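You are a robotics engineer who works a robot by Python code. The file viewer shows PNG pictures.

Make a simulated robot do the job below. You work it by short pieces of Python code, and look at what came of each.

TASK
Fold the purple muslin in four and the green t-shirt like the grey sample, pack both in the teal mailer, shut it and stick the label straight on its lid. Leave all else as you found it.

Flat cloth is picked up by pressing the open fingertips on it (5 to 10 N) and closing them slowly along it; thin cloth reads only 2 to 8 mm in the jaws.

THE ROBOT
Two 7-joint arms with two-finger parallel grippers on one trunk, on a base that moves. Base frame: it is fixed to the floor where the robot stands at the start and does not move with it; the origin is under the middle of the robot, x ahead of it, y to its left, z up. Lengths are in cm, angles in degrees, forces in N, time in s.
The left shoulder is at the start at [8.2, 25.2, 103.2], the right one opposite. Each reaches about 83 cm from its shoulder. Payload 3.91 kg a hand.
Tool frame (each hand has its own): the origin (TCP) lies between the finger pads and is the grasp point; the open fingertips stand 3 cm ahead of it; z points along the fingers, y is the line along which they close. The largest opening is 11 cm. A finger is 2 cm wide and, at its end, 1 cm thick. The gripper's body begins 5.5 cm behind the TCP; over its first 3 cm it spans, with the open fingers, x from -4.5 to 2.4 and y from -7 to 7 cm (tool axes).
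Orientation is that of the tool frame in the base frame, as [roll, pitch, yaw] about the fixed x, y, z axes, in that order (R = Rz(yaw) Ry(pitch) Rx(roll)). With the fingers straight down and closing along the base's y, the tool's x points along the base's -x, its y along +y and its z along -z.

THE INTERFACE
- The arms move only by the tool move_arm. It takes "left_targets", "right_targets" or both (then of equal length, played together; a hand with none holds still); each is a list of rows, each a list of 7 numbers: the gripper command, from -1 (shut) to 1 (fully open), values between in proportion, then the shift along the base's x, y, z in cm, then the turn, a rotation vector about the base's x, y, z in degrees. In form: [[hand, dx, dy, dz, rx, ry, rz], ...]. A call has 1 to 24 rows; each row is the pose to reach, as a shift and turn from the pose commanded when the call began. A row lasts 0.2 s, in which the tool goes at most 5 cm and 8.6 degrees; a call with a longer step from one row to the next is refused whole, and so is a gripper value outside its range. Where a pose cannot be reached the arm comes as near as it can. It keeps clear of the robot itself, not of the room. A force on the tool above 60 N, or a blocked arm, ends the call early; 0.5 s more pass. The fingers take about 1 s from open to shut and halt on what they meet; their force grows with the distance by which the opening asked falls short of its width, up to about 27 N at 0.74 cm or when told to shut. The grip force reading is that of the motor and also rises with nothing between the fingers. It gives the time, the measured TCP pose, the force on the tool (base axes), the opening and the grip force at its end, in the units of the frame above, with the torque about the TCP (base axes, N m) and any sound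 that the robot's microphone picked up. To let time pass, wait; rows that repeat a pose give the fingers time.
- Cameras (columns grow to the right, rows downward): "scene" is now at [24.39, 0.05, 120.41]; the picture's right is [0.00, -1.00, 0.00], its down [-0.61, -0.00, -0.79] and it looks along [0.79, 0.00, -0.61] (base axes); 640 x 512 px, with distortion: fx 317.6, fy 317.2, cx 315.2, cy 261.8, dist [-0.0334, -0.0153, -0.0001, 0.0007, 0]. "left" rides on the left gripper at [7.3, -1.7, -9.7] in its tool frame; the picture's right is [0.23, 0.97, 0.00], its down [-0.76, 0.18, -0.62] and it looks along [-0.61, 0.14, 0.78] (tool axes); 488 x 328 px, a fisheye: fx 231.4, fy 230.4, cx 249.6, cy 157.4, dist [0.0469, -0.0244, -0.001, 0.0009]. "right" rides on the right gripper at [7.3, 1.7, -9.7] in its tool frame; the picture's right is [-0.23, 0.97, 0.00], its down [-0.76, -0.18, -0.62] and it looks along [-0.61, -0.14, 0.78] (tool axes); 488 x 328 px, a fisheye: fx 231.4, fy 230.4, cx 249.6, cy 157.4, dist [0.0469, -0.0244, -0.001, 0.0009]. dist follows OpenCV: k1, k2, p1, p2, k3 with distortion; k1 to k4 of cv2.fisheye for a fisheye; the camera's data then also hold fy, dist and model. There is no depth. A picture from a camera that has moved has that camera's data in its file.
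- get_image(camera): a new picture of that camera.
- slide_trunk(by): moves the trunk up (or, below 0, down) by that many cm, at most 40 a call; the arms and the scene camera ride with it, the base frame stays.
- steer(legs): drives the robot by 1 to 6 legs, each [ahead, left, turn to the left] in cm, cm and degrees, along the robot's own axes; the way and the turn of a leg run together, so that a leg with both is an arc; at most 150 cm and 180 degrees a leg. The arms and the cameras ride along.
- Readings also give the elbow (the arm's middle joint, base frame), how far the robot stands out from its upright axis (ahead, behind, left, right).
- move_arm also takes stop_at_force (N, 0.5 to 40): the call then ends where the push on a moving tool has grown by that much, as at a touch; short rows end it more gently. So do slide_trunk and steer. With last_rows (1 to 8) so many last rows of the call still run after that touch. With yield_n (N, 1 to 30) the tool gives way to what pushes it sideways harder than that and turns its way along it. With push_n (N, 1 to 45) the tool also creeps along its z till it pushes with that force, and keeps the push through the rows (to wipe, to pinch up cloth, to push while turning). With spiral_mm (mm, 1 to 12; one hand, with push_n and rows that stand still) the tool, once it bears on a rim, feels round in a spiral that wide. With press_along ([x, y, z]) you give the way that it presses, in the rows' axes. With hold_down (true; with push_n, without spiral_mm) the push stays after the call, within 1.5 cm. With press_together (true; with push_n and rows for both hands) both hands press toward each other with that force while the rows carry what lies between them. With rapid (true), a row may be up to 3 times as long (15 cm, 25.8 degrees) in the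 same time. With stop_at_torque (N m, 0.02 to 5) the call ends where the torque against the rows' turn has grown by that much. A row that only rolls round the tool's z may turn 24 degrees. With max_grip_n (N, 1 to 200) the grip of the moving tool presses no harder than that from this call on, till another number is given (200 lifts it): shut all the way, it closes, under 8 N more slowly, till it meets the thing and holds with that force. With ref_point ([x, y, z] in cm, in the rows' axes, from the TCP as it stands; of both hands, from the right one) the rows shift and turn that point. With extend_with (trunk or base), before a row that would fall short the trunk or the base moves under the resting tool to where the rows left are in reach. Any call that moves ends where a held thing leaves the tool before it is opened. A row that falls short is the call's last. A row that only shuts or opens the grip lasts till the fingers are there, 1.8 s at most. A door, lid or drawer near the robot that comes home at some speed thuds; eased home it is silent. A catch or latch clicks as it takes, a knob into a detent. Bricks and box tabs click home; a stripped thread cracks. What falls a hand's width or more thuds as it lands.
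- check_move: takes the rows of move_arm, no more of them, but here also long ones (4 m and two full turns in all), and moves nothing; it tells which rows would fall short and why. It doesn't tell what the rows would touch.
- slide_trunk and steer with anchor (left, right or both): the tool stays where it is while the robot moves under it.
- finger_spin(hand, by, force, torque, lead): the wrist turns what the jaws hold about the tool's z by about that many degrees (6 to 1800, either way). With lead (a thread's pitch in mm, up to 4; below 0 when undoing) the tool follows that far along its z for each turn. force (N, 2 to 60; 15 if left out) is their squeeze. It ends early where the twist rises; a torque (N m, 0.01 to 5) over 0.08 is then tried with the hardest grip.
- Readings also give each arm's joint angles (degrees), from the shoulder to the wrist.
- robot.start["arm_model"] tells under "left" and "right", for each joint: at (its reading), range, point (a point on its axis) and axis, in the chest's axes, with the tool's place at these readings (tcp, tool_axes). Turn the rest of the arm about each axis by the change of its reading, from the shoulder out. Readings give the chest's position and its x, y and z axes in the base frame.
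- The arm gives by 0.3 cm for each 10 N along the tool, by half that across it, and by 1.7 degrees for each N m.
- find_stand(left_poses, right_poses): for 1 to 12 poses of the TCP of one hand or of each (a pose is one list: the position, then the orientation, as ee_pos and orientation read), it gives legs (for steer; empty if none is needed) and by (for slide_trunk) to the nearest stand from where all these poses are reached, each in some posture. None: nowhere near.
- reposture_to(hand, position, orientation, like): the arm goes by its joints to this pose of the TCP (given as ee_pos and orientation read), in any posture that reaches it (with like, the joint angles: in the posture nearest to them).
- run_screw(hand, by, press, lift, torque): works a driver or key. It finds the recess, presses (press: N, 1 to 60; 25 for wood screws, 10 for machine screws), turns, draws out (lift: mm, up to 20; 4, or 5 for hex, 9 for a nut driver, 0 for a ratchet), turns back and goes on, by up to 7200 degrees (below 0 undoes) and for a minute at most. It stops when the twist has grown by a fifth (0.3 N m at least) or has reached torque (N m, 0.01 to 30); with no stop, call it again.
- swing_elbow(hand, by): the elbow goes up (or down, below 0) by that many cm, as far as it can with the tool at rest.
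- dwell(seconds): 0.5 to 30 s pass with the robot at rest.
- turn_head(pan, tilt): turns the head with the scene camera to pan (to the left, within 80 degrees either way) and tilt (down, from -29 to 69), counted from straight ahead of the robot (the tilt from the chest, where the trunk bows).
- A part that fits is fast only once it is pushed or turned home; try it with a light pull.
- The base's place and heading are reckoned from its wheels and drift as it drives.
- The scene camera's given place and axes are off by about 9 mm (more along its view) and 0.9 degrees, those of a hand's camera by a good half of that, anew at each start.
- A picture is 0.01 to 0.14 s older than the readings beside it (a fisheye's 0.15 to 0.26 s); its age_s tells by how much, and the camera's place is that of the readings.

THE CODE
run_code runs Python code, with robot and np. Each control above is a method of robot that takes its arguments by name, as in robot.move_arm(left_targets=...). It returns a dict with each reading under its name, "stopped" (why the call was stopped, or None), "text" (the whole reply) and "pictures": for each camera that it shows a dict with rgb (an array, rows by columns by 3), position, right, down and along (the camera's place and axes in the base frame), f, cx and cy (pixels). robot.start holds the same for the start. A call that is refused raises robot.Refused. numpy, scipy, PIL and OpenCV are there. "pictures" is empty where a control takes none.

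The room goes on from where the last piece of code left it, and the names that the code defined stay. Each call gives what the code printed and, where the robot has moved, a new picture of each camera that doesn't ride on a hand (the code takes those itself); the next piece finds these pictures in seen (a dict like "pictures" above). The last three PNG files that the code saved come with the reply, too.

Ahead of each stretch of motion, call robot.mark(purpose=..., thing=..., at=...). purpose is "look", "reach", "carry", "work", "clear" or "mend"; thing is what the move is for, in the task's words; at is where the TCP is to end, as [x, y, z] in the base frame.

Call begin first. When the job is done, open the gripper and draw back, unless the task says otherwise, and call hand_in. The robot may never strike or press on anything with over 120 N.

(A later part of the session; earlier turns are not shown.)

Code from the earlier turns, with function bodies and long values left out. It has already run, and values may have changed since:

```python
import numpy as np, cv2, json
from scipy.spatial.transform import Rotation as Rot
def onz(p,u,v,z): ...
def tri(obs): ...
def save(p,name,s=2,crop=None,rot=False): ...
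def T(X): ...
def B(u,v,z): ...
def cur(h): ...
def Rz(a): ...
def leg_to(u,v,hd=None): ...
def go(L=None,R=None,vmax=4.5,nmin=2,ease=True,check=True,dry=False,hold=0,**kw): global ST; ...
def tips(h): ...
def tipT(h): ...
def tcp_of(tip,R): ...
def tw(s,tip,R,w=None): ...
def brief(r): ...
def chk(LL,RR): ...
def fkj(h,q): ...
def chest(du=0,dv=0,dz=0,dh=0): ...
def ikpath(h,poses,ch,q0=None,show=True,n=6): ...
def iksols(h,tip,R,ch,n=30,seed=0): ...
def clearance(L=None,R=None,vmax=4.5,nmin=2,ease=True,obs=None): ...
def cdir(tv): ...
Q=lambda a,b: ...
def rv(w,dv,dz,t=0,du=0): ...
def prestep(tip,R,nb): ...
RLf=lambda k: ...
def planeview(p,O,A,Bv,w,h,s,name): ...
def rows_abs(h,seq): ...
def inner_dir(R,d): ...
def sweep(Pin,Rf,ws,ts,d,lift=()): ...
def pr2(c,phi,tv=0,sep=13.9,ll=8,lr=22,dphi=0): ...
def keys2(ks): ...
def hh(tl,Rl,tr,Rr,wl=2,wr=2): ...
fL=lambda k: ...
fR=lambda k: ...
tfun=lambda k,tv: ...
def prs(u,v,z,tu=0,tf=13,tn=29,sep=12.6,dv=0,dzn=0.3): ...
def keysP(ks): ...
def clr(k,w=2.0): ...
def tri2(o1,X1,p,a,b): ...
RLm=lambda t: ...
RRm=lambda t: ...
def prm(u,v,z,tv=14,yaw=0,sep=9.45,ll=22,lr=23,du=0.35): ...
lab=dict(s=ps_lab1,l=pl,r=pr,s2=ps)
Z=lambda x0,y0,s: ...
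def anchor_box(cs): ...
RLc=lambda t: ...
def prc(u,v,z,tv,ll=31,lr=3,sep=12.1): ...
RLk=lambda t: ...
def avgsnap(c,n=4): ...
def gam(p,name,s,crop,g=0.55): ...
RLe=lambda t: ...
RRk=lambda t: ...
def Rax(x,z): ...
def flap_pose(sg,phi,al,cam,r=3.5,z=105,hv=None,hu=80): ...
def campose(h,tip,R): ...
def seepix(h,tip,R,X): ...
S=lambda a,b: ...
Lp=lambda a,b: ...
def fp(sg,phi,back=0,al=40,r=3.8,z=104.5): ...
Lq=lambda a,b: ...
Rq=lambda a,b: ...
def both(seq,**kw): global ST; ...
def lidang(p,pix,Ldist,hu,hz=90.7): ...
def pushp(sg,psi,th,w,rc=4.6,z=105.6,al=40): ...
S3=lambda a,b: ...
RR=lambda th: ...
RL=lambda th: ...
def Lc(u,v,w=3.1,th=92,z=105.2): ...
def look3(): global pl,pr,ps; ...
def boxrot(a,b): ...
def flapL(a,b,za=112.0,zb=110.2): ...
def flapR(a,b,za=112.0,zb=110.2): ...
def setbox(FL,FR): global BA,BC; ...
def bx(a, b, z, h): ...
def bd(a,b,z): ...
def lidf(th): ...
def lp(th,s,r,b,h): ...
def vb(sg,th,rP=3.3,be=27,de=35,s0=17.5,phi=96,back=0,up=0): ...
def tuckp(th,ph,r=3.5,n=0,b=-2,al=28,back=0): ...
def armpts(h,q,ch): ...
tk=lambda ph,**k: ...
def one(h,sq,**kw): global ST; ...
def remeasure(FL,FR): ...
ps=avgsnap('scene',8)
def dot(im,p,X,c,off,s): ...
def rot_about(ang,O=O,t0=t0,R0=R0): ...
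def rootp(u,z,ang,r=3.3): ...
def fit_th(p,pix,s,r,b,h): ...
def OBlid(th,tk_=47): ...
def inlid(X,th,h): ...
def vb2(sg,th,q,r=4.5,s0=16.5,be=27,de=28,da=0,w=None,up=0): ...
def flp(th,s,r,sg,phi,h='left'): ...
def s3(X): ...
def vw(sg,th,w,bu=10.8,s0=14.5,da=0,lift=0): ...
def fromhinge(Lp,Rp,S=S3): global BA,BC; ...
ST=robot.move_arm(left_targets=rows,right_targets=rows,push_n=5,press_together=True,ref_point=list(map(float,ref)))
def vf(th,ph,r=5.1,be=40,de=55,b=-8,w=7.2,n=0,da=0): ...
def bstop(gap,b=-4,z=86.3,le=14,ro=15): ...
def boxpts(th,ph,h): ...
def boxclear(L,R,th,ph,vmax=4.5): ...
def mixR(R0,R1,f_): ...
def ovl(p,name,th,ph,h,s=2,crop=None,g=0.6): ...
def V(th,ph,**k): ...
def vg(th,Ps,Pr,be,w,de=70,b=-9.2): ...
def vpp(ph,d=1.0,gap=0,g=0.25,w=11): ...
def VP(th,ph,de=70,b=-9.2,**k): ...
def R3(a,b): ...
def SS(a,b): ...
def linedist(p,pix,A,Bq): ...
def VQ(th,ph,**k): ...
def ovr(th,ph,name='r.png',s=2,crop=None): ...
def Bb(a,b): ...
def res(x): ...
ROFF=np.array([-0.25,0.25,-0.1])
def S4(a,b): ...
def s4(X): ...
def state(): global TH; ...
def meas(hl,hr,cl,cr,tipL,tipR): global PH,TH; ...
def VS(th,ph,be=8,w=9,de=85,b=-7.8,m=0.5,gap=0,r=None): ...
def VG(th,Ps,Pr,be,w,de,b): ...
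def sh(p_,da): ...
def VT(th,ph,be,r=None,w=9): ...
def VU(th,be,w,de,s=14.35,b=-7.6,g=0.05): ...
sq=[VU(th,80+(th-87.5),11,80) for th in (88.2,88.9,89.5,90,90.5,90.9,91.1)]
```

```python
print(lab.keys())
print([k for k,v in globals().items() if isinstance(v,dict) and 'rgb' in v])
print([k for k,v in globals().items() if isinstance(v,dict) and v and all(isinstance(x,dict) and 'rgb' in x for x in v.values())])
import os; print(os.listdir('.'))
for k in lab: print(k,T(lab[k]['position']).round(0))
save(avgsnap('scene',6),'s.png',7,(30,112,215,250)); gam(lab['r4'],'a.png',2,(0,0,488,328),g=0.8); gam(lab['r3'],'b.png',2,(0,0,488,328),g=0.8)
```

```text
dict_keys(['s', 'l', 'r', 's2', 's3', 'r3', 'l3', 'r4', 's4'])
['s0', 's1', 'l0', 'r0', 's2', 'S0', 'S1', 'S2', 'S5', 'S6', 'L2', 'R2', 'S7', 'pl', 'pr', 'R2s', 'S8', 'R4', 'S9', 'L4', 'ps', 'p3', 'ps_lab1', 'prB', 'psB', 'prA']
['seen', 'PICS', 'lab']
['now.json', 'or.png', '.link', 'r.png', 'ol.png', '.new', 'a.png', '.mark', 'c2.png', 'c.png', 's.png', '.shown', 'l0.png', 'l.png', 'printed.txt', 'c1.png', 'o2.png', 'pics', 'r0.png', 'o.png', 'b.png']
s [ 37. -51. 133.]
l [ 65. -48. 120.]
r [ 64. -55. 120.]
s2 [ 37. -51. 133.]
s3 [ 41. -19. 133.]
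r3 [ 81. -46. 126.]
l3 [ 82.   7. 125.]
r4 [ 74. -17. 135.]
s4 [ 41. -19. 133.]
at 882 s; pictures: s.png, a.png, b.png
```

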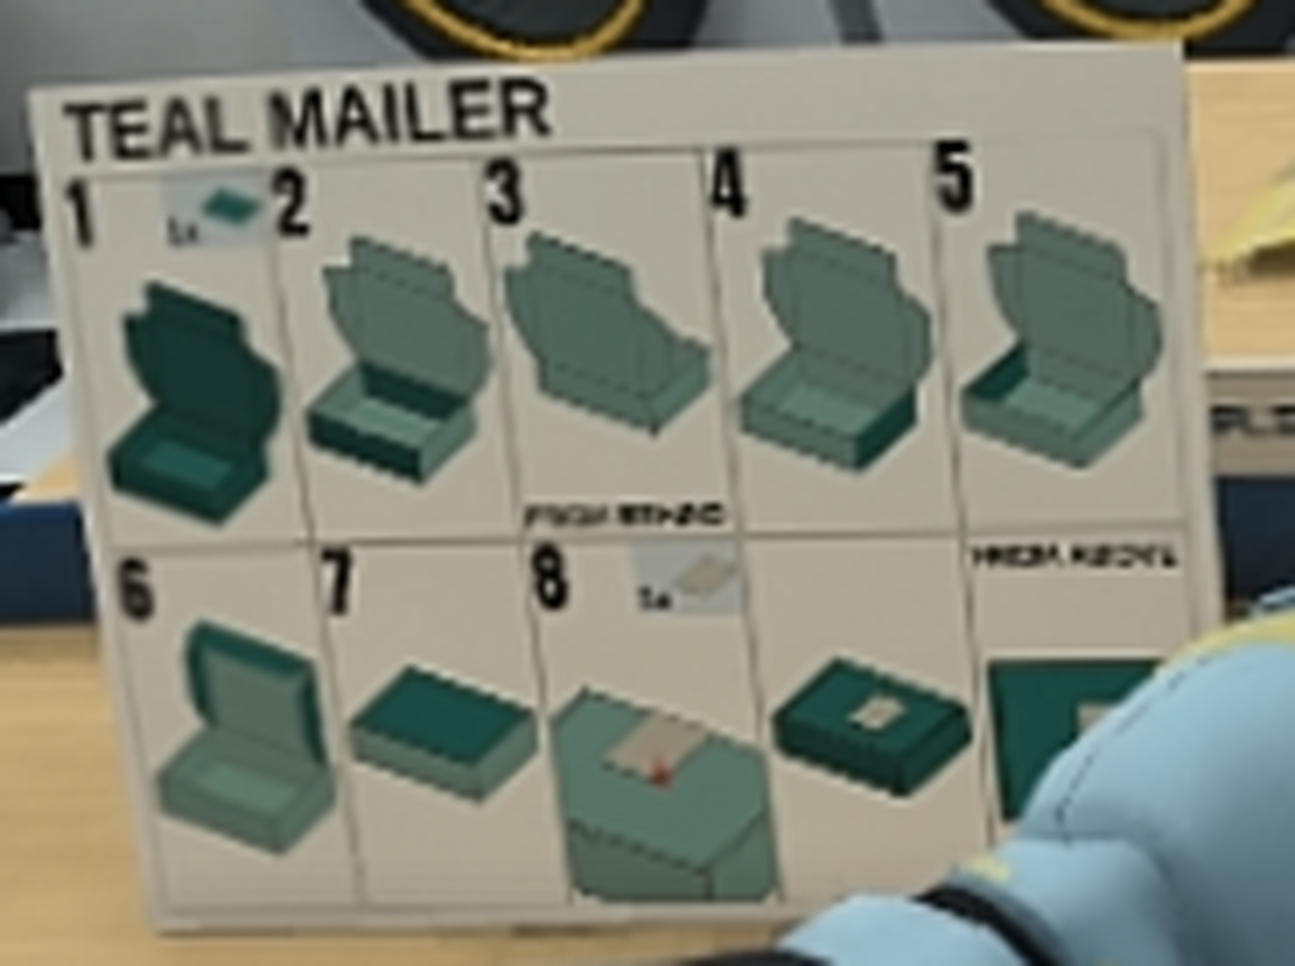

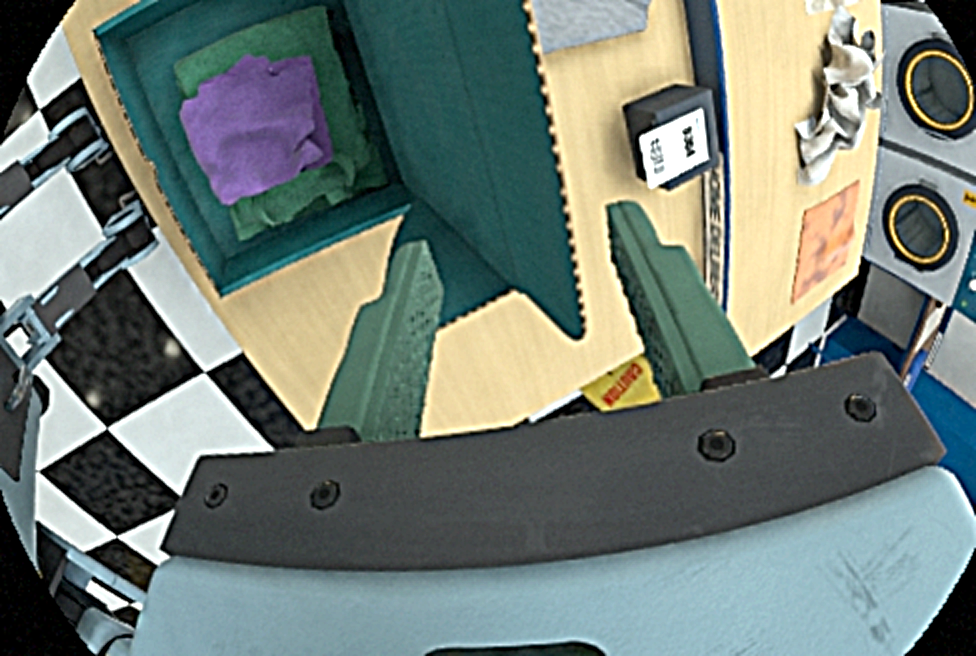

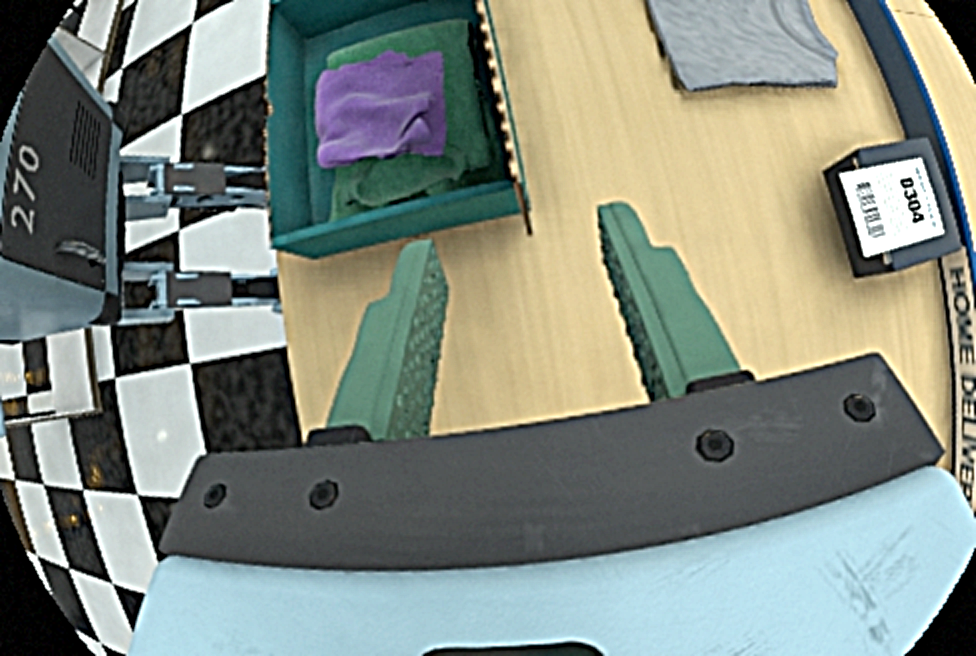

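```python
ps=avgsnap('scene',8)
save(ps,'s.png',14,(360,170,430,230)); save(lab['r3'],'a.png',10,(400,60,488,150)); save(lab['r4'],'b.png',14,(305,35,370,105))
```

```text
at 882 s; pictures: s.png, a.png, b.png
```

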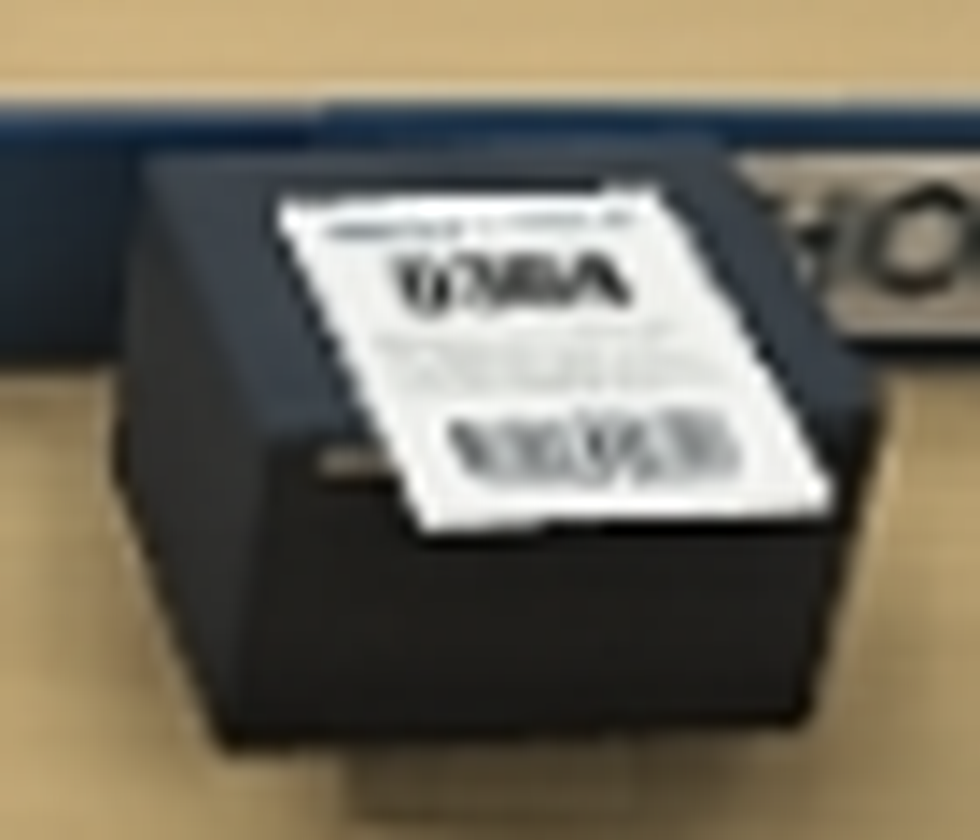

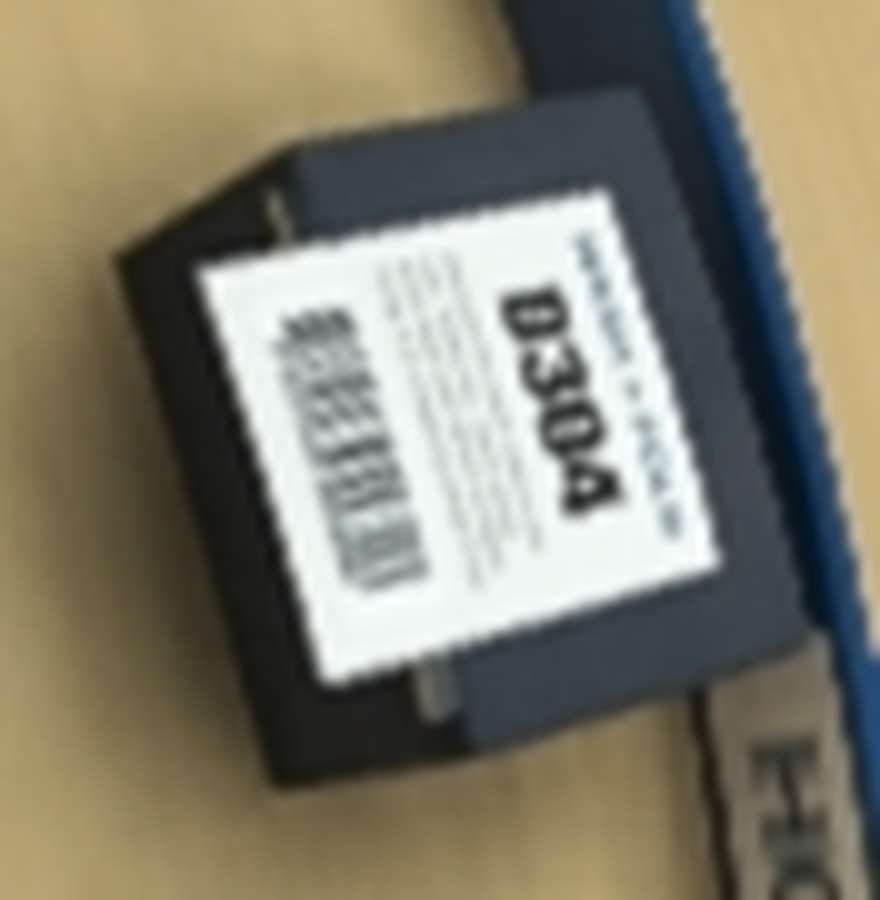

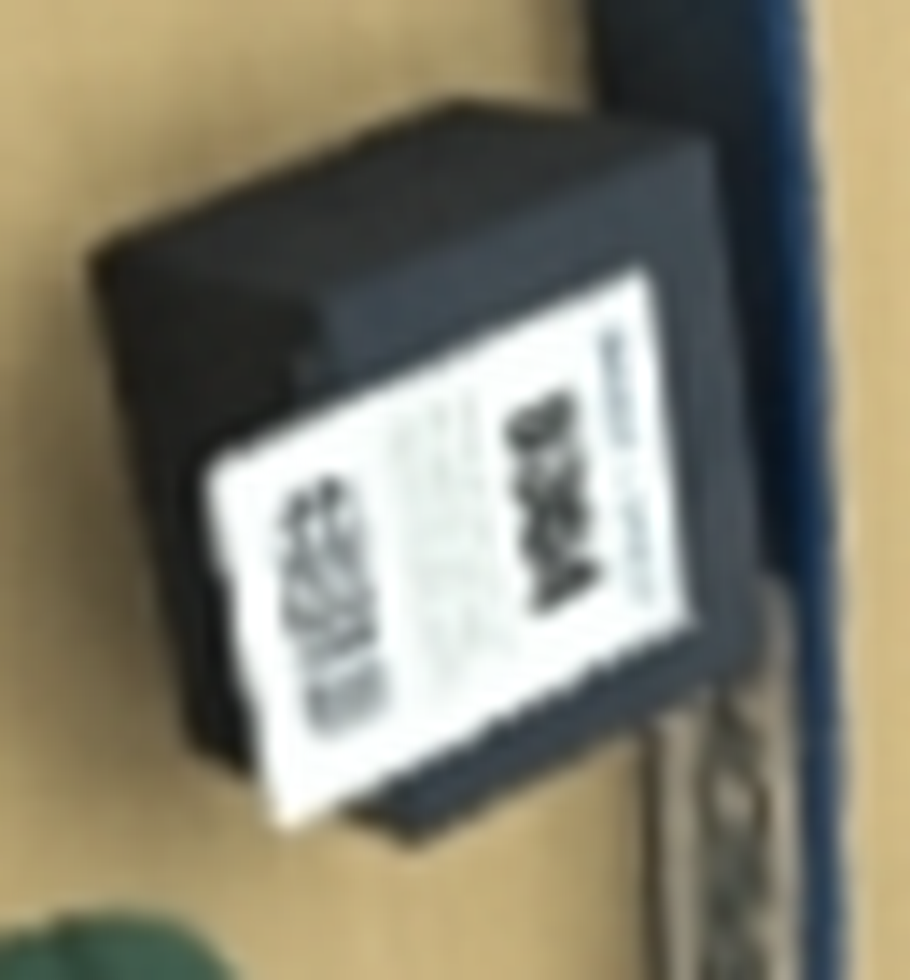

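```python
Sx=lambda a,b:(360+a/14-0.5,170+b/14-0.5); Ax=lambda a,b:(400+a/10-0.5,60+b/10-0.5); Bx=lambda a,b:(305+a/14-0.5,35+b/14-0.5)
pts={'FL':((424,533),(196,268),(200,466)),'FR':((838,512),(326,689),(280,836)),'BL':((275,200),(606,188),(644,266)),'BR':((652,186),(724,566),(697,625)),
 'blkFLtop':((268,432),(297,146),(322,296)),'blkFRtop':((892,405),(475,756),(415,850)),'blkFLbot':((225,755),(117,260),(88,258)),'blkFRbot':((808,725),(277,793),(195,755))}
for k,(a,b,c) in pts.items():
    X,e=tri([(ps,*Sx(*a)),(lab['r3'],*Ax(*b)),(lab['r4'],*Bx(*c))]); X2,e2=tri([(lab['r3'],*Ax(*b)),(lab['r4'],*Bx(*c))])
    print(k,T(X).round(2),e,'hand only',T(X2).round(2),e2,'scene z89.5',T(onz(ps,*Sx(*a),89.5)).round(2))
```

```text
FL [108.3  -37.68  89.45] [0.62, 0.2, 0.5] hand only [107.89 -37.96  89.98] [0.13, 0.13] scene z89.5 [108.15 -37.02  89.5 ]
FR [108.92 -45.34  89.56] [0.77, 0.29, 0.62] hand only [108.4  -45.56  90.25] [0.2, 0.2] scene z89.5 [108.82 -44.52  89.5 ]
BL [119.76 -36.79  89.63] [0.7, 0.31, 0.53] hand only [119.27 -37.12  90.04] [0.2, 0.2] scene z89.5 [120.12 -36.15  89.5 ]
BR [120.16 -44.42  89.88] [0.87, 0.35, 0.71] hand only [119.46 -44.7   90.56] [0.29, 0.29] scene z89.5 [120.68 -43.7   89.5 ]
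blkFLtop [111.81 -35.47  89.25] [0.63, 0.27, 0.47] hand only [111.44 -35.78  89.62] [0.15, 0.15] scene z89.5 [111.52 -34.75  89.5 ]
blkFRtop [112.2  -46.99  89.68] [0.66, 0.34, 0.49] hand only [111.83 -47.21  90.09] [0.23, 0.23] scene z89.5 [112.44 -46.4   89.5 ]
blkFLbot [111.57 -35.61  82.32] [0.76, 0.24, 0.64] hand only [110.99 -35.97  83.13] [0.17, 0.17] scene z89.5 [101.46 -32.57  89.5 ]
blkFRbot [112.38 -47.07  82.46] [0.75, 0.27, 0.57] hand only [111.86 -47.27  83.19] [0.16, 0.16] scene z89.5 [102.29 -42.44  89.5 ]
at 882 s; pictures: none, as the robot has not moved
```

```python
def RL(yaw,pitch,cam):
    a,p=np.radians([yaw,pitch]); z=np.array([np.cos(a)*np.cos(p),np.sin(a)*np.cos(p),-np.sin(p)]); x=cam*np.array([-np.sin(a),np.cos(a),0]); return Rax(x,z)
pick=np.array([110.6,-41.6,89.4]); place=np.array([63.7,-22.1,92.6])
def ori(R_): return list(map(float,Rot.from_matrix(R_).as_euler('xyz',degrees=True)))
for cam in (1,-1):
    print('cam',cam)
    for du,dz in((0,0),(4,0),(0,-10)):
        ch=chest(du,0,dz); print('du',du,'dz',dz)
        ikpath('right',[(np.array([75,-42,100]),mixR(cur('right')[1],RL(4,12,cam),0.5)),(pick-[8,0.5,-2],RL(4,12,cam)),(pick,RL(4,12,cam))],ch)
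    q,_=ikpath('right',[(np.array([75,-42,100]),mixR(cur('right')[1],RL(4,12,cam),0.5)),(pick-[8,0.5,-2],RL(4,12,cam))],chest(),show=False)
    for du,dv in((0,0),(-10,0),(-14,0),(-10,8),(-14,12)):
        print('place',du,dv,end=''); ikpath('right',[(place,RL(0.3,12,cam))],chest(du,dv),q0=q,n=20)
    print(robot.find_stand(right_poses=[[*map(float,B(*tcp_of(p_,R_))),*ori(R_)] for p_,R_ in((pick,RL(4,12,cam)),(place,RL(0,12,cam)))])['text'])
print(chk(None,[(np.array([75,-42,100]),mixR(cur('right')[1],RL(4,12,1),0.5)),(pick-[8,0.5,-2],RL(4,12,1)),(pick,RL(4,12,1))]))
print(chk(None,[(np.array([75,-42,100]),mixR(cur('right')[1],RL(4,12,-1),0.5)),(pick-[8,0.5,-2],RL(4,12,-1)),(pick,RL(4,12,-1))]))
```

```text
cam 1
du 0 dz 0
  r [ 75 -42 100] [107.  77. -90. 121. -89.  21. -56.] err 0.0 elb [ 38. -76. 114.]
  r [103. -42.  91.] [  72.  -21.   39.   66. -162.   32. -150.] err 0.4 elb [ 52. -34.  95.]
  r [111. -42.  89.] [  90.    0.   -9.   13.  -92.    2. -170.] err 0.9 elb [ 59. -44. 104.]
du 4 dz 0
  r [ 75 -42 100] [104.  83. -88. 129. -96.  20. -50.] err 0.0 elb [ 39. -76. 114.]
  r [103. -42.  91.] [  62.  -21.   31.   78. -162.   37. -142.] err 0.6 elb [ 52. -33.  91.]
  r [111. -42.  89.] [  79.  -15.   40.   45. -158.   21. -154.] err 0.0 elb [ 59. -37.  98.]
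du 0 dz -10
  r [ 75 -42 100] [116.  77. -81. 121. -81.  34. -53.] err 0.0 elb [ 38. -76. 106.]
  r [103. -42.  91.] [  76.   24.  -32.   74. -162.   39.  -65.] err 3.8 elb [ 53. -56.  87.]
  r [111. -42.  89.] [  93.   12.  -44.   35. -162.   17.  -63.] err 0.5 elb [ 59. -48.  95.]
place 0 0  r [ 64. -22.  93.] [ -14.  -21.  -25.  131. -162.   10. -138.] err 6.4 elb [ 10. -31.  90.]
place -10 0  r [ 64. -22.  93.] [  10.  -21.  -14.  119. -162.   21. -129.] err 7.5 elb [ 12. -31.  85.]
place -14 0  r [ 64. -22.  93.] [  18.  -21.  -11.  113. -162.   22. -127.] err 7.6 elb [ 12. -31.  84.]
place -10 8  r [ 64. -22.  93.] [  11.  -21.   -5.  127. -162.   32. -126.] err 5.2 elb [ 13. -24.  84.]
place -14 12  r [ 64. -22.  93.] [  20.  -21.    3.  123. -162.   38. -125.] err 4.1 elb [ 14. -20.  84.]
legs: [[0.0, -15.0, 0.0], [0.0, 0.0, 60.0]]
by: 0.0
cam -1
du 0 dz 0
  r [ 75 -42 100] [  44.   68.  -40.  114.   37.   20. -113.] err 0.0 elb [ 34. -74. 102.]
  r [103. -42.  91.] [  64.   -4.    7.   66.   10.  -28. -108.] err 0.0 elb [ 51. -42.  91.]
  r [111. -42.  89.] [  93.    3.  -41.   11.   54.    2. -104.] err 0.9 elb [ 59. -43. 104.]
du 4 dz 0
  r [ 75 -42 100] [  34.   73.  -35.  121.   48.   22. -125.] err 0.0 elb [ 36. -75. 104.]
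  r [103. -42.  91.] [  58.  -10.   13.   79.   11.  -34. -117.] err 0.0 elb [ 52. -39.  89.]
  r [111. -42.  89.] [  74.   -5.   11.   45.   17.  -17. -119.] err 0.0 elb [ 58. -41.  95.]
du 0 dz -10
  r [ 75 -42 100] [  53.   74.  -36.  122.   41.   10. -104.] err 0.0 elb [ 35. -75.  97.]
  r [103. -42.  91.] [ 70.   4.  -5.  75.   6. -41. -89.] err 0.0 elb [ 53. -46.  84.]
  r [111. -42.  89.] [ 88.   2.  -7.  37.  10. -21. -93.] err 0.0 elb [ 58. -44.  92.]
place 0 0  r [ 64. -22.  93.] [ -6. -21. -38. 132. -57. -36. -71.] err 0.0 elb [ 14. -30.  88.]
place -10 0  r [ 64. -22.  93.] [ 16. -21. -29. 120. -47. -43. -72.] err 0.0 elb [ 15. -31.  85.]
place -14 0  r [ 64. -22.  93.] [ 24. -21. -26. 114. -44. -44. -71.] err 0.0 elb [ 15. -31.  84.]
place -10 8  r [ 64. -22.  93.] [ 14. -21. -16. 128. -25. -41. -92.] err 0.0 elb [ 14. -23.  84.]
place -14 12  r [ 64. -22.  93.] [  21.  -21.   -6.  124.  -13.  -43. -101.] err 0.0 elb [ 14. -20.  84.]
legs: [[7.5, -7.5, 0.0], [0.0, 0.0, 15.0]]
by: 0.0
right hand would fall short: row 2, 3 (row 2: joint 5 at its end (1 is at the shoulder); short by 4.3 cm and 8.0 degrees; the last pose is in reach with the trunk moved by -15.0 cm; with extend_with the robot looks for a place from which the rows are in reach)
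right hand would fall short: row 3 (row 3: the arm is stretched; short by 1.0 cm and 0.0 degrees; the last pose is in reach with the trunk moved by -15.0 cm; with extend_with the robot looks for a place from which the rows are in reach)
at 882 s; pictures: scene
```

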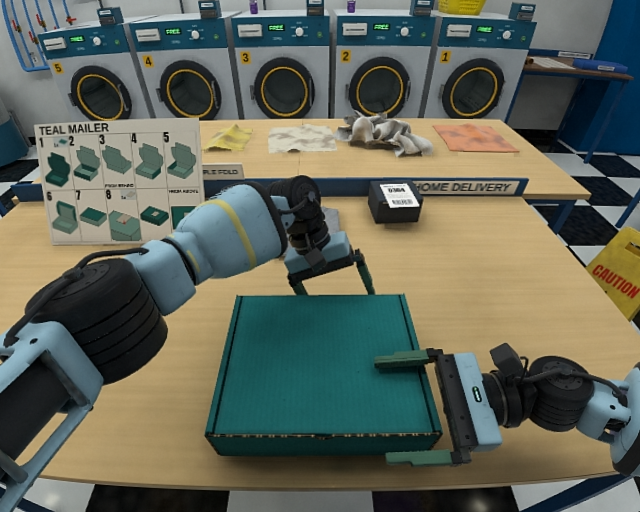

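```python
for cam in (-1,1):
    for name,p_,ch in(('pre',pick-[10,0.7,-3],chest(5)),('pick',pick,chest(5)),('place',place,chest(-14,0)),('place2',place,chest(-12,-6))):
        s=iksols('right',p_,RL(4 if name[:2]!='pl' else 0,12,cam),ch,n=40)
        s=[a for a in s if a[1][1]<-35]
        print(cam,name)
        for q,el in s[::max(1,len(s)//6)]: print('   ',q.round(0),el.round(0))
print(ST['right_joint angles'])
```

```text
-1 pre
    [ 52.   4.  -4.  88.   5. -37. -90.] [ 50. -46.  87.]
    [  54.  -14.   16.   89.   11.  -40. -120.] [ 50. -37.  88.]
    [ 57.  22. -27.  88.  -3. -36. -54.] [ 51. -55.  90.]
    [ 76.  39. -62.  89. -11. -40. -14.] [ 55. -63.  99.]
    [-64. 143.  56.  88. -14. -48.  35.] [ 61. -62. 114.]
    [-61. 145.  50.  88. -13. -49.  40.] [ 61. -61. 115.]
-1 pick
    [ 71.   2.  -5.  50.   8. -18. -93.] [ 58. -45.  94.]
    [  72.   -9.   20.   50. -162.   20.   51.] [ 58. -39.  95.]
    [ 73.  10. -25.  50.  -3. -17. -62.] [ 59. -48.  95.]
    [  79.  -19.   48.   50.   21.  -25. -161.] [ 60. -35.  98.]
    [ 98.  23. -98.  50. -21. -26.  25.] [ 63. -54. 105.]
    [ 107.   20. -121.   50.  161.   29. -135.] [ 64. -53. 109.]
-1 place
    [ 34.  -5. -37. 113. -44. -58. -52.] [ 21. -39.  83.]
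    [ 36.  -2. -40. 113. -44. -61. -49.] [ 22. -41.  83.]
    [ 46.   8. -51. 113. -40. -71. -36.] [ 27. -46.  85.]
    [ 63.  17. -68. 113. -32. -83. -20.] [ 34. -51.  90.]
    [ 80.  21. -86. 113. -22. -91.  -4.] [ 40. -53.  97.]
    [ 84.  21. -90. 113. -20. -92.  -0.] [ 41. -53.  98.]
    [  97.   19. -104.  113.  -11.  -96.   13.] [ 44. -52. 104.]
    [ 113.   13. -122.  113.    2.  -97.   31.] [ 46. -49. 112.]
    [ 131.   -3. -141.  113. -161.   93. -124.] [ 46. -40. 122.]
    [ 132.   -4. -142.  113. -159.   92. -122.] [ 46. -39. 122.]
-1 place2
    [ 33. -12. -43. 108. -54. -60. -48.] [ 22. -41.  84.]
    [ 25. -21. -36. 108. 123.  49. 123.] [ 18. -36.  85.]
    [ 25. -21. -36. 108. -57. -49. -57.] [ 18. -36.  85.]
    [ 25. -21. -36. 108. 123.  49. 123.] [ 18. -36.  85.]
    [ 78.  11. -87. 108. -24. -96.  -6.] [ 42. -53.  95.]
    [ 112.    2. -120.  108.    7. -102.   31.] [ 49. -49. 112.]
1 pre
    [ 52.  -0.   0.  88.   7. -37.  83.] [ 50. -44.  87.]
    [ 53.  10. -11.  88.   3. -36. 101.] [ 50. -49.  87.]
    [ 55. -16.  19.  88.  12. -40.  56.] [ 51. -35.  88.]
    [ 77.  39. -64.  89. -11. -40. 167.] [ 55. -63.  99.]
    [ 79.  40. -67.  88. -12. -40. 170.] [ 55. -63. 100.]
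    [  96.   42.  -93.   89.  -14.  -44. -169.] [ 58. -64. 106.]
    [ 105.   41. -107.   89.  -14.  -45. -159.] [ 59. -63. 110.]
    [ 127.   28. -145.   89.  -12.  -51. -127.] [ 63. -58. 119.]
1 pick
    [ 71.   2.  -5.  50.   8. -18.  86.] [ 58. -44.  94.]
    [ 72.  -8.  16.  50.  17. -20.  55.] [ 58. -40.  94.]
    [ 73.  10. -25.  50.  -3. -17. 118.] [ 59. -48.  95.]
    [  78.  -19.   46.   50. -159.   25. -159.] [ 59. -35.  97.]
    [ 84.  21. -62.  50. -18. -20. 169.] [ 61. -53. 100.]
    [ 95.  24. -90.  50. 159.  24.  18.] [ 62. -54. 104.]
    [ 110.   19. -129.   50.  162.   30.   51.] [ 64. -52. 110.]
1 place
    [ 33.  -6. -36. 113. 135.  57. -53.] [ 20. -39.  83.]
    [ 50.  10. -55. 113. -38. -74. 147.] [ 29. -47.  86.]
    [ 72.  20. -78. 113. -27. -88. 169.] [ 37. -52.  94.]
    [ 73.  20. -80. 113. -26. -88. 170.] [ 38. -52.  94.]
    [  96.   20. -103.  113.  -12.  -96. -169.] [ 44. -52. 104.]
    [ 110.   15. -118.  113.   -1.  -97. -153.] [ 46. -50. 111.]
1 place2
    [ 35. -10. -45. 108. -53. -62. 134.] [ 23. -42.  84.]
    [ 25. -21. -36. 108. -57. -49. 123.] [ 18. -36.  85.]
    [ 25. -21. -36. 108. -57. -49. 123.] [ 18. -36.  85.]
    [ 48.   1. -58. 108. -46. -76. 146.] [ 30. -48.  85.]
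    [ 73.  10. -82. 108. -28. -93. 170.] [ 41. -53.  93.]
    [  94.    9. -103.  108.  -11. -101. -169.] [ 46. -52. 103.]
    [ 108.    5. -115.  108.    2. -102. -154.] [ 48. -50. 109.]
[69.2, 63.9, -75.5, 119.3, -27.3, 31.9, -108.2]
at 882 s; pictures: none, as the robot has not moved
```

```python
tl,Rl=tipT('left'),cur('left')[1]; tr,Rr_=tipT('right'),cur('right')[1]
RP=RL(4.1,12,-1)
def Rpress(ro=28,le=0,yaw=0):
    l,r=np.radians([le,ro]); return Rz(yaw)@Rax([-np.cos(l),np.sin(l)*np.sin(r),np.sin(l)*np.cos(r)],[-np.sin(l),-np.cos(l)*np.sin(r),-np.cos(l)*np.cos(r)])
RWL=Rpress(32)
L=[tw(0.15,tl+[1.0,0.8,2.5],Rl,11),tw(0.45,tl+[0.5,6,11],Rl,7),tw(1,np.array([72,2,103]),RWL,0)]
R=[tw(0.14,tr+[-0.3,-1,3.5],Rr_,11),tw(0.5,np.array([69,-36,102]),mixR(Rr_,RP,0.45),7),tw(1,np.array([90,-43,100]),RP,4)]
boxclear(L,R,90,90); clearance(L,R,obs={})
robot.mark(purpose='reach',thing='label',at=list(map(float,B(90,-43,100))))
go(L,R,vmax=4.0); print(ST['right_joint angles']); state()
```

```text
left 30 [ 0.6  0.7  0.8  1.   1.3  1.6  1.6  1.5  1.5  1.5  2.1  3.3  4.5  5.6  6.3  7.   7.7  8.4  9.   9.6 10.  10.5 11.  11.5 11.9 12.4 12.8 13.3 13.7
 14.1] table 2.2
right 30 [0.2 0.7 1.2 1.5 1.8 2.2 2.7 3.1 3.8 4.6 5.6 6.7 7.6 8.2 8.4 8.5 8.4 8.3 8.1 7.9 7.7 7.5 7.3 7.1 7.  6.9 6.8 6.8 6.7 6.7] table 5.4
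n 30 hand-hand [14. 14. 14. 15. 15. 15. 15. 15. 15. 15. 15. 16. 17. 18. 19. 20. 21. 22. 24. 26. 29. 31. 32. 33. 35. 36. 37. 39. 40. 40.] {}
rows 30
l tip [ 72.02   1.97 103.01] ori [-147.9, -0.1, -160.5] F [ 0.09 -0.35  0.3 ] M [ 0.07  0.01 -0.01] w 0.0 gf 21.2 q7 -133.1 elb [ 49.  32. 112.]
r tip [ 89.99 -42.95  99.94] ori [-102.0, 0.3, -66.1] F [ 1.88 -0.99  1.7 ] M [0.02 0.25 0.18] w 4.03 gf 0.1 q7 -96.9 elb [ 44. -43.  86.]
t 888.7 base [ 21.66 -18.3 ] 19.8 stopped None []
[49.4, -1.3, 2.5, 108.2, 6.5, -54.7, -96.9]
at 889 s; pictures: scene, r.png, a.png, b.png
```

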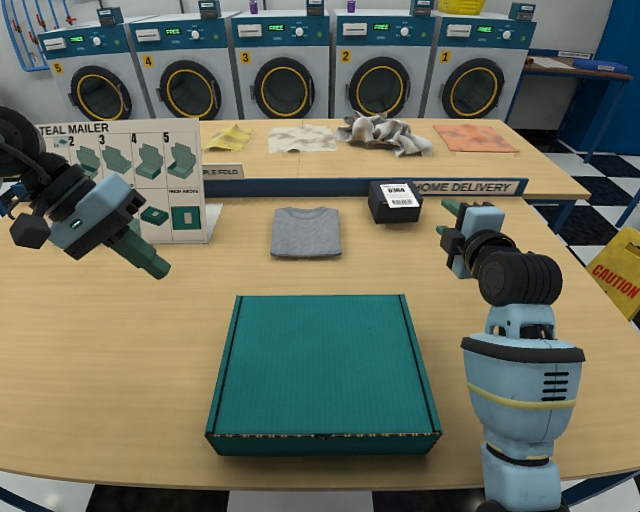

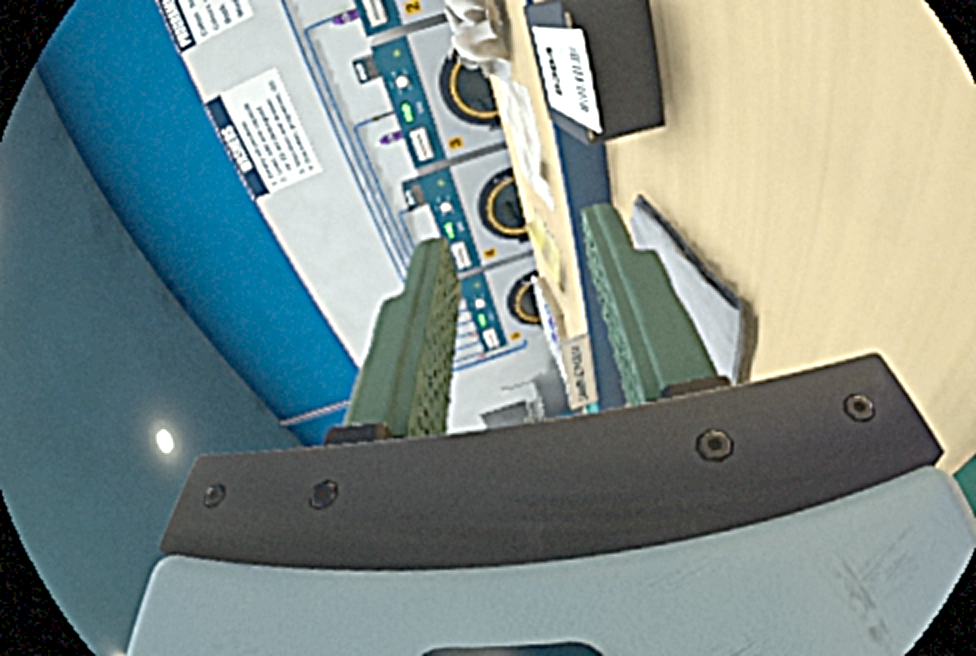

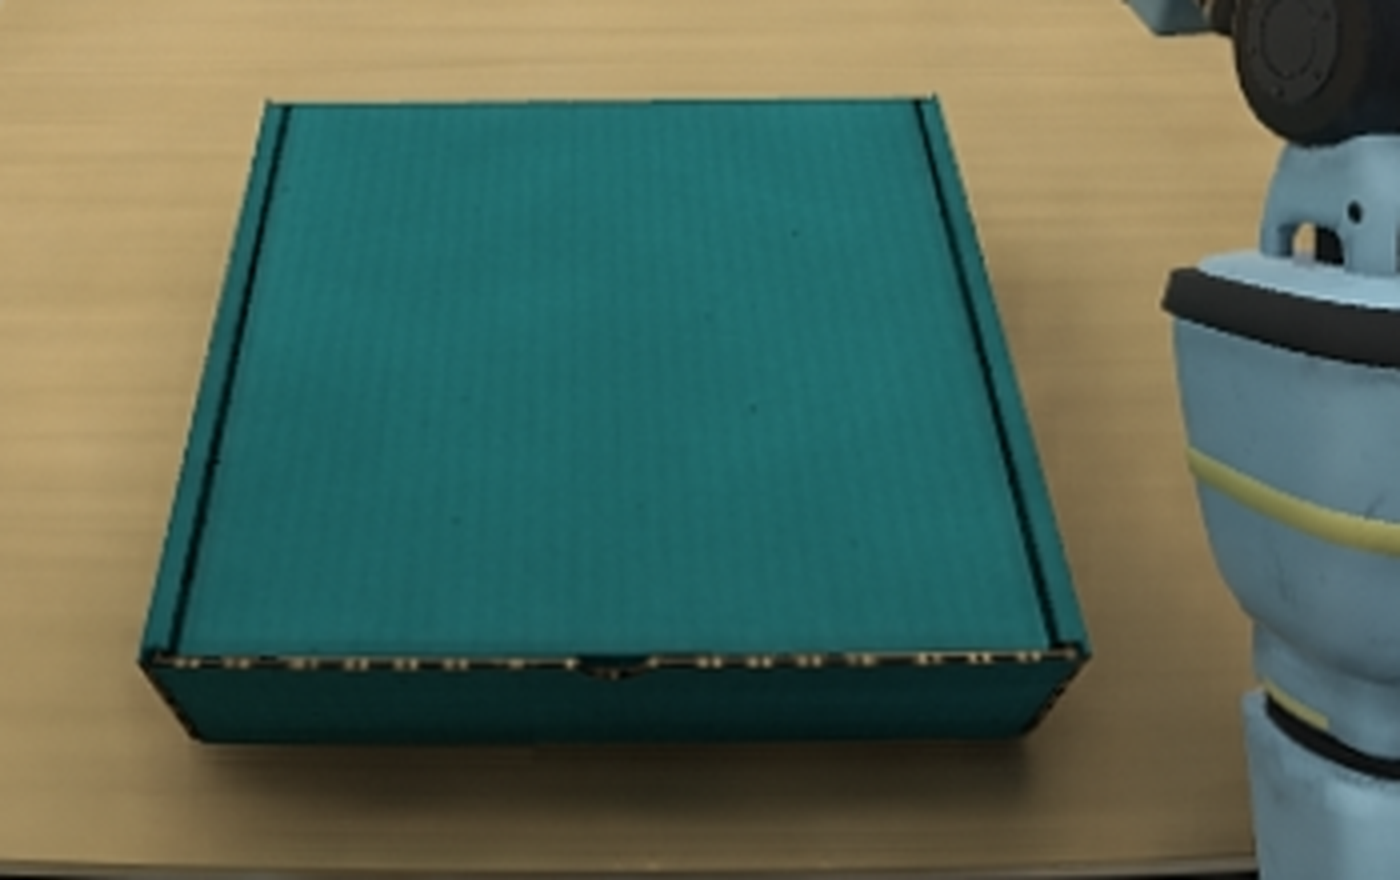

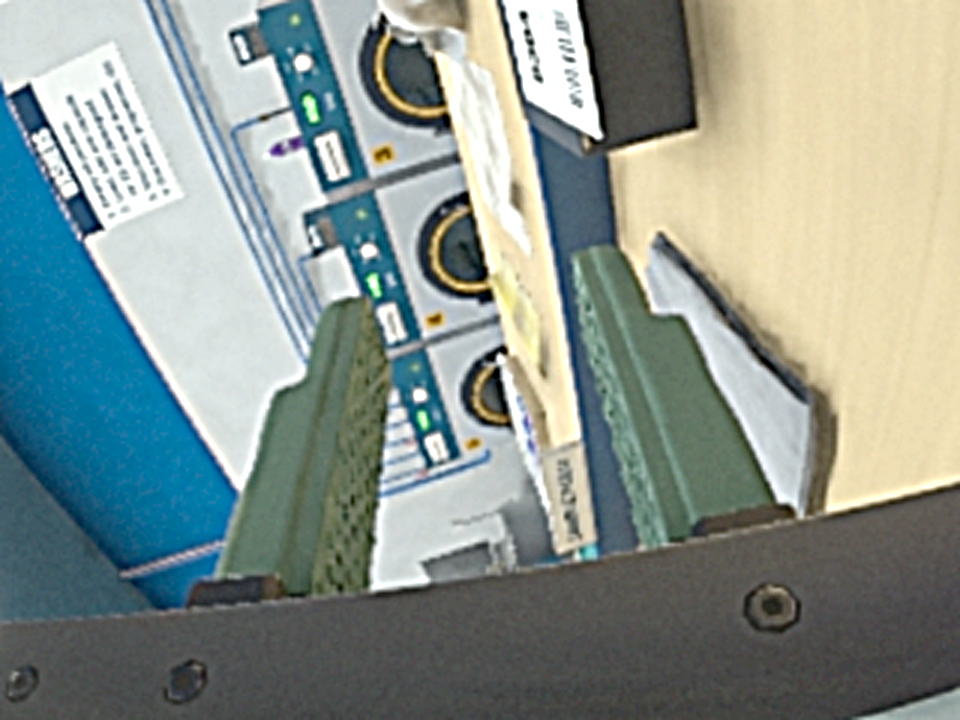

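```python
q0=np.array(ST['right_joint angles']); ch=chest(); tgt=np.array([95.5,-42.4,94.5])
s=iksols('right',tgt,RP,ch,n=60); s=[a for a in s if a[1][1]<-50 and a[0][5]<0 and a[0][0]>0]
for q,el in s: print(q.round(0),el.round(0))
q1=min(s,key=lambda a:abs(a[1][2]-106))[0]
for t in np.linspace(0,1,7):
    q=q0+(q1-q0)*t; P,Rr,pts,J=fkj('right',q); cp,C=ch
    print(T(C@P+cp+3*(C@Rr)[:,2]).round(1),np.degrees(Rot.from_matrix(C@Rr@RP.T).magnitude()).round(0),armpts('right',q,ch)[1:3])
```

```text
[ 55.  16. -17.  91.   2. -39. -69.] [ 46. -52.  89.]
[ 55.  17. -18.  91.   1. -39. -68.] [ 46. -52.  89.]
[ 56.  18. -20.  91.   1. -39. -65.] [ 46. -53.  89.]
[ 60.  25. -30.  91.  -2. -39. -51.] [ 47. -57.  91.]
[ 61.  27. -33.  91.  -3. -39. -47.] [ 47. -58.  92.]
[ 64.  31. -38.  91.  -4. -40. -41.] [ 48. -59.  93.]
[ 64.  31. -40.  91.  -4. -40. -39.] [ 48. -59.  94.]
[ 70.  36. -50.  91.  -6. -40. -28.] [ 49. -62.  97.]
[ 74.  39. -57.  91.  -7. -41. -21.] [ 49. -63.  98.]
[ 76.  39. -60.  91.  -7. -41. -19.] [ 50. -63.  99.]
[ 96.  44. -90.  91. -10. -44.   6.] [ 52. -65. 107.]
[ 97.  44. -91.  91. -10. -44.   6.] [ 52. -65. 107.]
[100.  43. -95.  91. -11. -44.  10.] [ 53. -64. 108.]
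[ 108.   42. -108.   91.  -11.  -46.   19.] [ 54. -64. 111.]
[ 121.   37. -129.   91.  -11.  -48.   36.] [ 56. -62. 116.]
[ 127.   33. -138.   91.  -11.  -49.   45.] [ 57. -60. 119.]
[ 90.  -43.   99.9] 0.0 [array([ 44., -43.,  86.]), array([ 69., -45., 104.])]
[ 91.8 -35.7 105.2] 7.0 [array([ 48., -47.,  89.]), array([ 70., -39., 108.])]
[ 92.4 -30.2 106.9] 11.0 [array([ 50., -50.,  92.]), array([ 71., -35., 109.])]
[ 92.8 -27.6 105.6] 12.0 [array([ 52., -54.,  95.]), array([ 72., -33., 108.])]
[ 93.6 -28.7 102.3] 11.0 [array([ 53., -57.,  99.]), array([ 72., -34., 105.])]
[ 94.7 -33.7  98.2] 7.0 [array([ 53., -61., 103.]), array([ 73., -38., 102.])]
[ 95.5 -42.4  94.5] 0.0 [array([ 52., -65., 107.]), array([ 74., -44.,  99.])]
at 889 s; pictures: none, as the robot has not moved
```

```python
robot.mark(purpose='reach',thing='label',at=list(map(float,cur('right')[0])))
ST=robot.swing_elbow(hand='right',by=21); brief(ST); print(ST['right_joint angles'])
```

```text
l tip [ 72.01   1.99 102.93] ori [-148.0, -0.2, -160.5] F [ 0.03 -0.22  0.1 ] M [ 0.05  0.   -0.01] w 0.0 gf 20.8 q7 -133.1 elb [ 49.  32. 112.]
r tip [ 90.04 -43.02  99.96] ori [-101.9, 0.2, -66.3] F [ 1.84 -1.08  2.4 ] M [0.03 0.32 0.18] w 4.03 gf 0.1 q7 -4.4 elb [ 49. -68. 107.]
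t 891.7 base [ 21.66 -18.31] 19.8 stopped None []
[94.2, 52.1, -81.4, 108.2, -2.7, -51.7, -4.4]
at 892 s; pictures: scene
```

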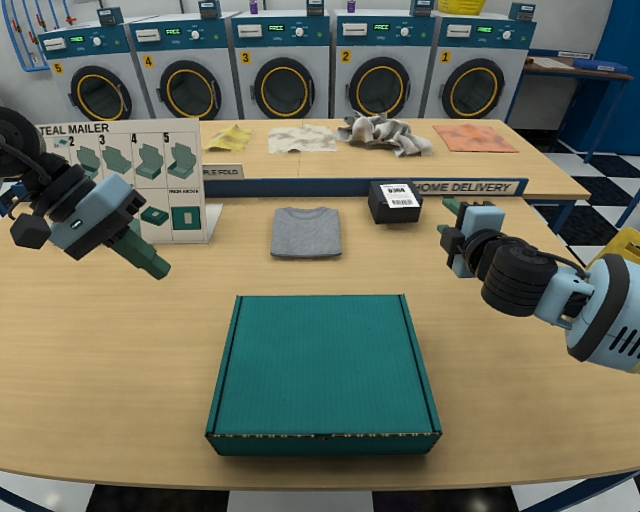

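```python
prL0=avgsnap('right',3)
robot.mark(purpose='reach',thing='label',at=list(map(float,B(103.5,-42.1,90.3))))
ST=robot.steer(legs=[leg_to(26.7,-18.3,19.8)]); brief(ST)
go(None,[tw(0.55,np.array([99.5,-42.5,93.2]),RP,4),tw(1,np.array([104,-42.1,90.2]),RP,4)],vmax=2.5); print(ST['right_joint angles'])
ps=avgsnap('scene',4); pr=avgsnap('right',4); save(ps,'s.png',6,(350,160,510,300)); gam(pr,'r.png',2,(0,0,488,328),g=0.8); gam(pr,'b.png',6,(180,0,350,170),g=0.8)
```

```text
l tip [ 77.16   2.   102.93] ori [-148.0, -0.2, -160.5] F [ 0.34 -0.23 -0.1 ] M [ 0.02  0.02 -0.02] w 0.0 gf 20.2 q7 -133.0 elb [ 54.  32. 112.]
r tip [ 95.19 -43.01  99.87] ori [-102.0, 0.2, -66.3] F [ 1.94 -1.12  2.4 ] M [0.04 0.34 0.19] w 4.03 gf 0.1 q7 -4.5 elb [ 54. -68. 107.]
t 892.9 base [ 26.16 -18.6 ] 19.6 stopped None []
rows 8
l tip [ 77.04   2.   103.03] ori [-148.0, -0.2, -160.6] F [ 0.25 -0.2   0.  ] M [ 0.05  0.01 -0.02] w 0.0 gf 21.2 q7 -133.0 elb [ 54.  32. 112.]
r tip [103.93 -42.11  90.31] ori [-102.0, 0.2, -66.2] F [ 1.76 -0.42  2.6 ] M [0.01 0.35 0.1 ] w 4.03 gf 0.1 q7 4.2 elb [ 58. -61. 102.]
t 895.0 base [ 26.18 -18.6 ] 19.6 stopped None []
[87.9, 36.4, -80.7, 77.1, -16.0, -36.1, 4.2]
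at 895 s; pictures: scene, s.png, r.png, b.png
```

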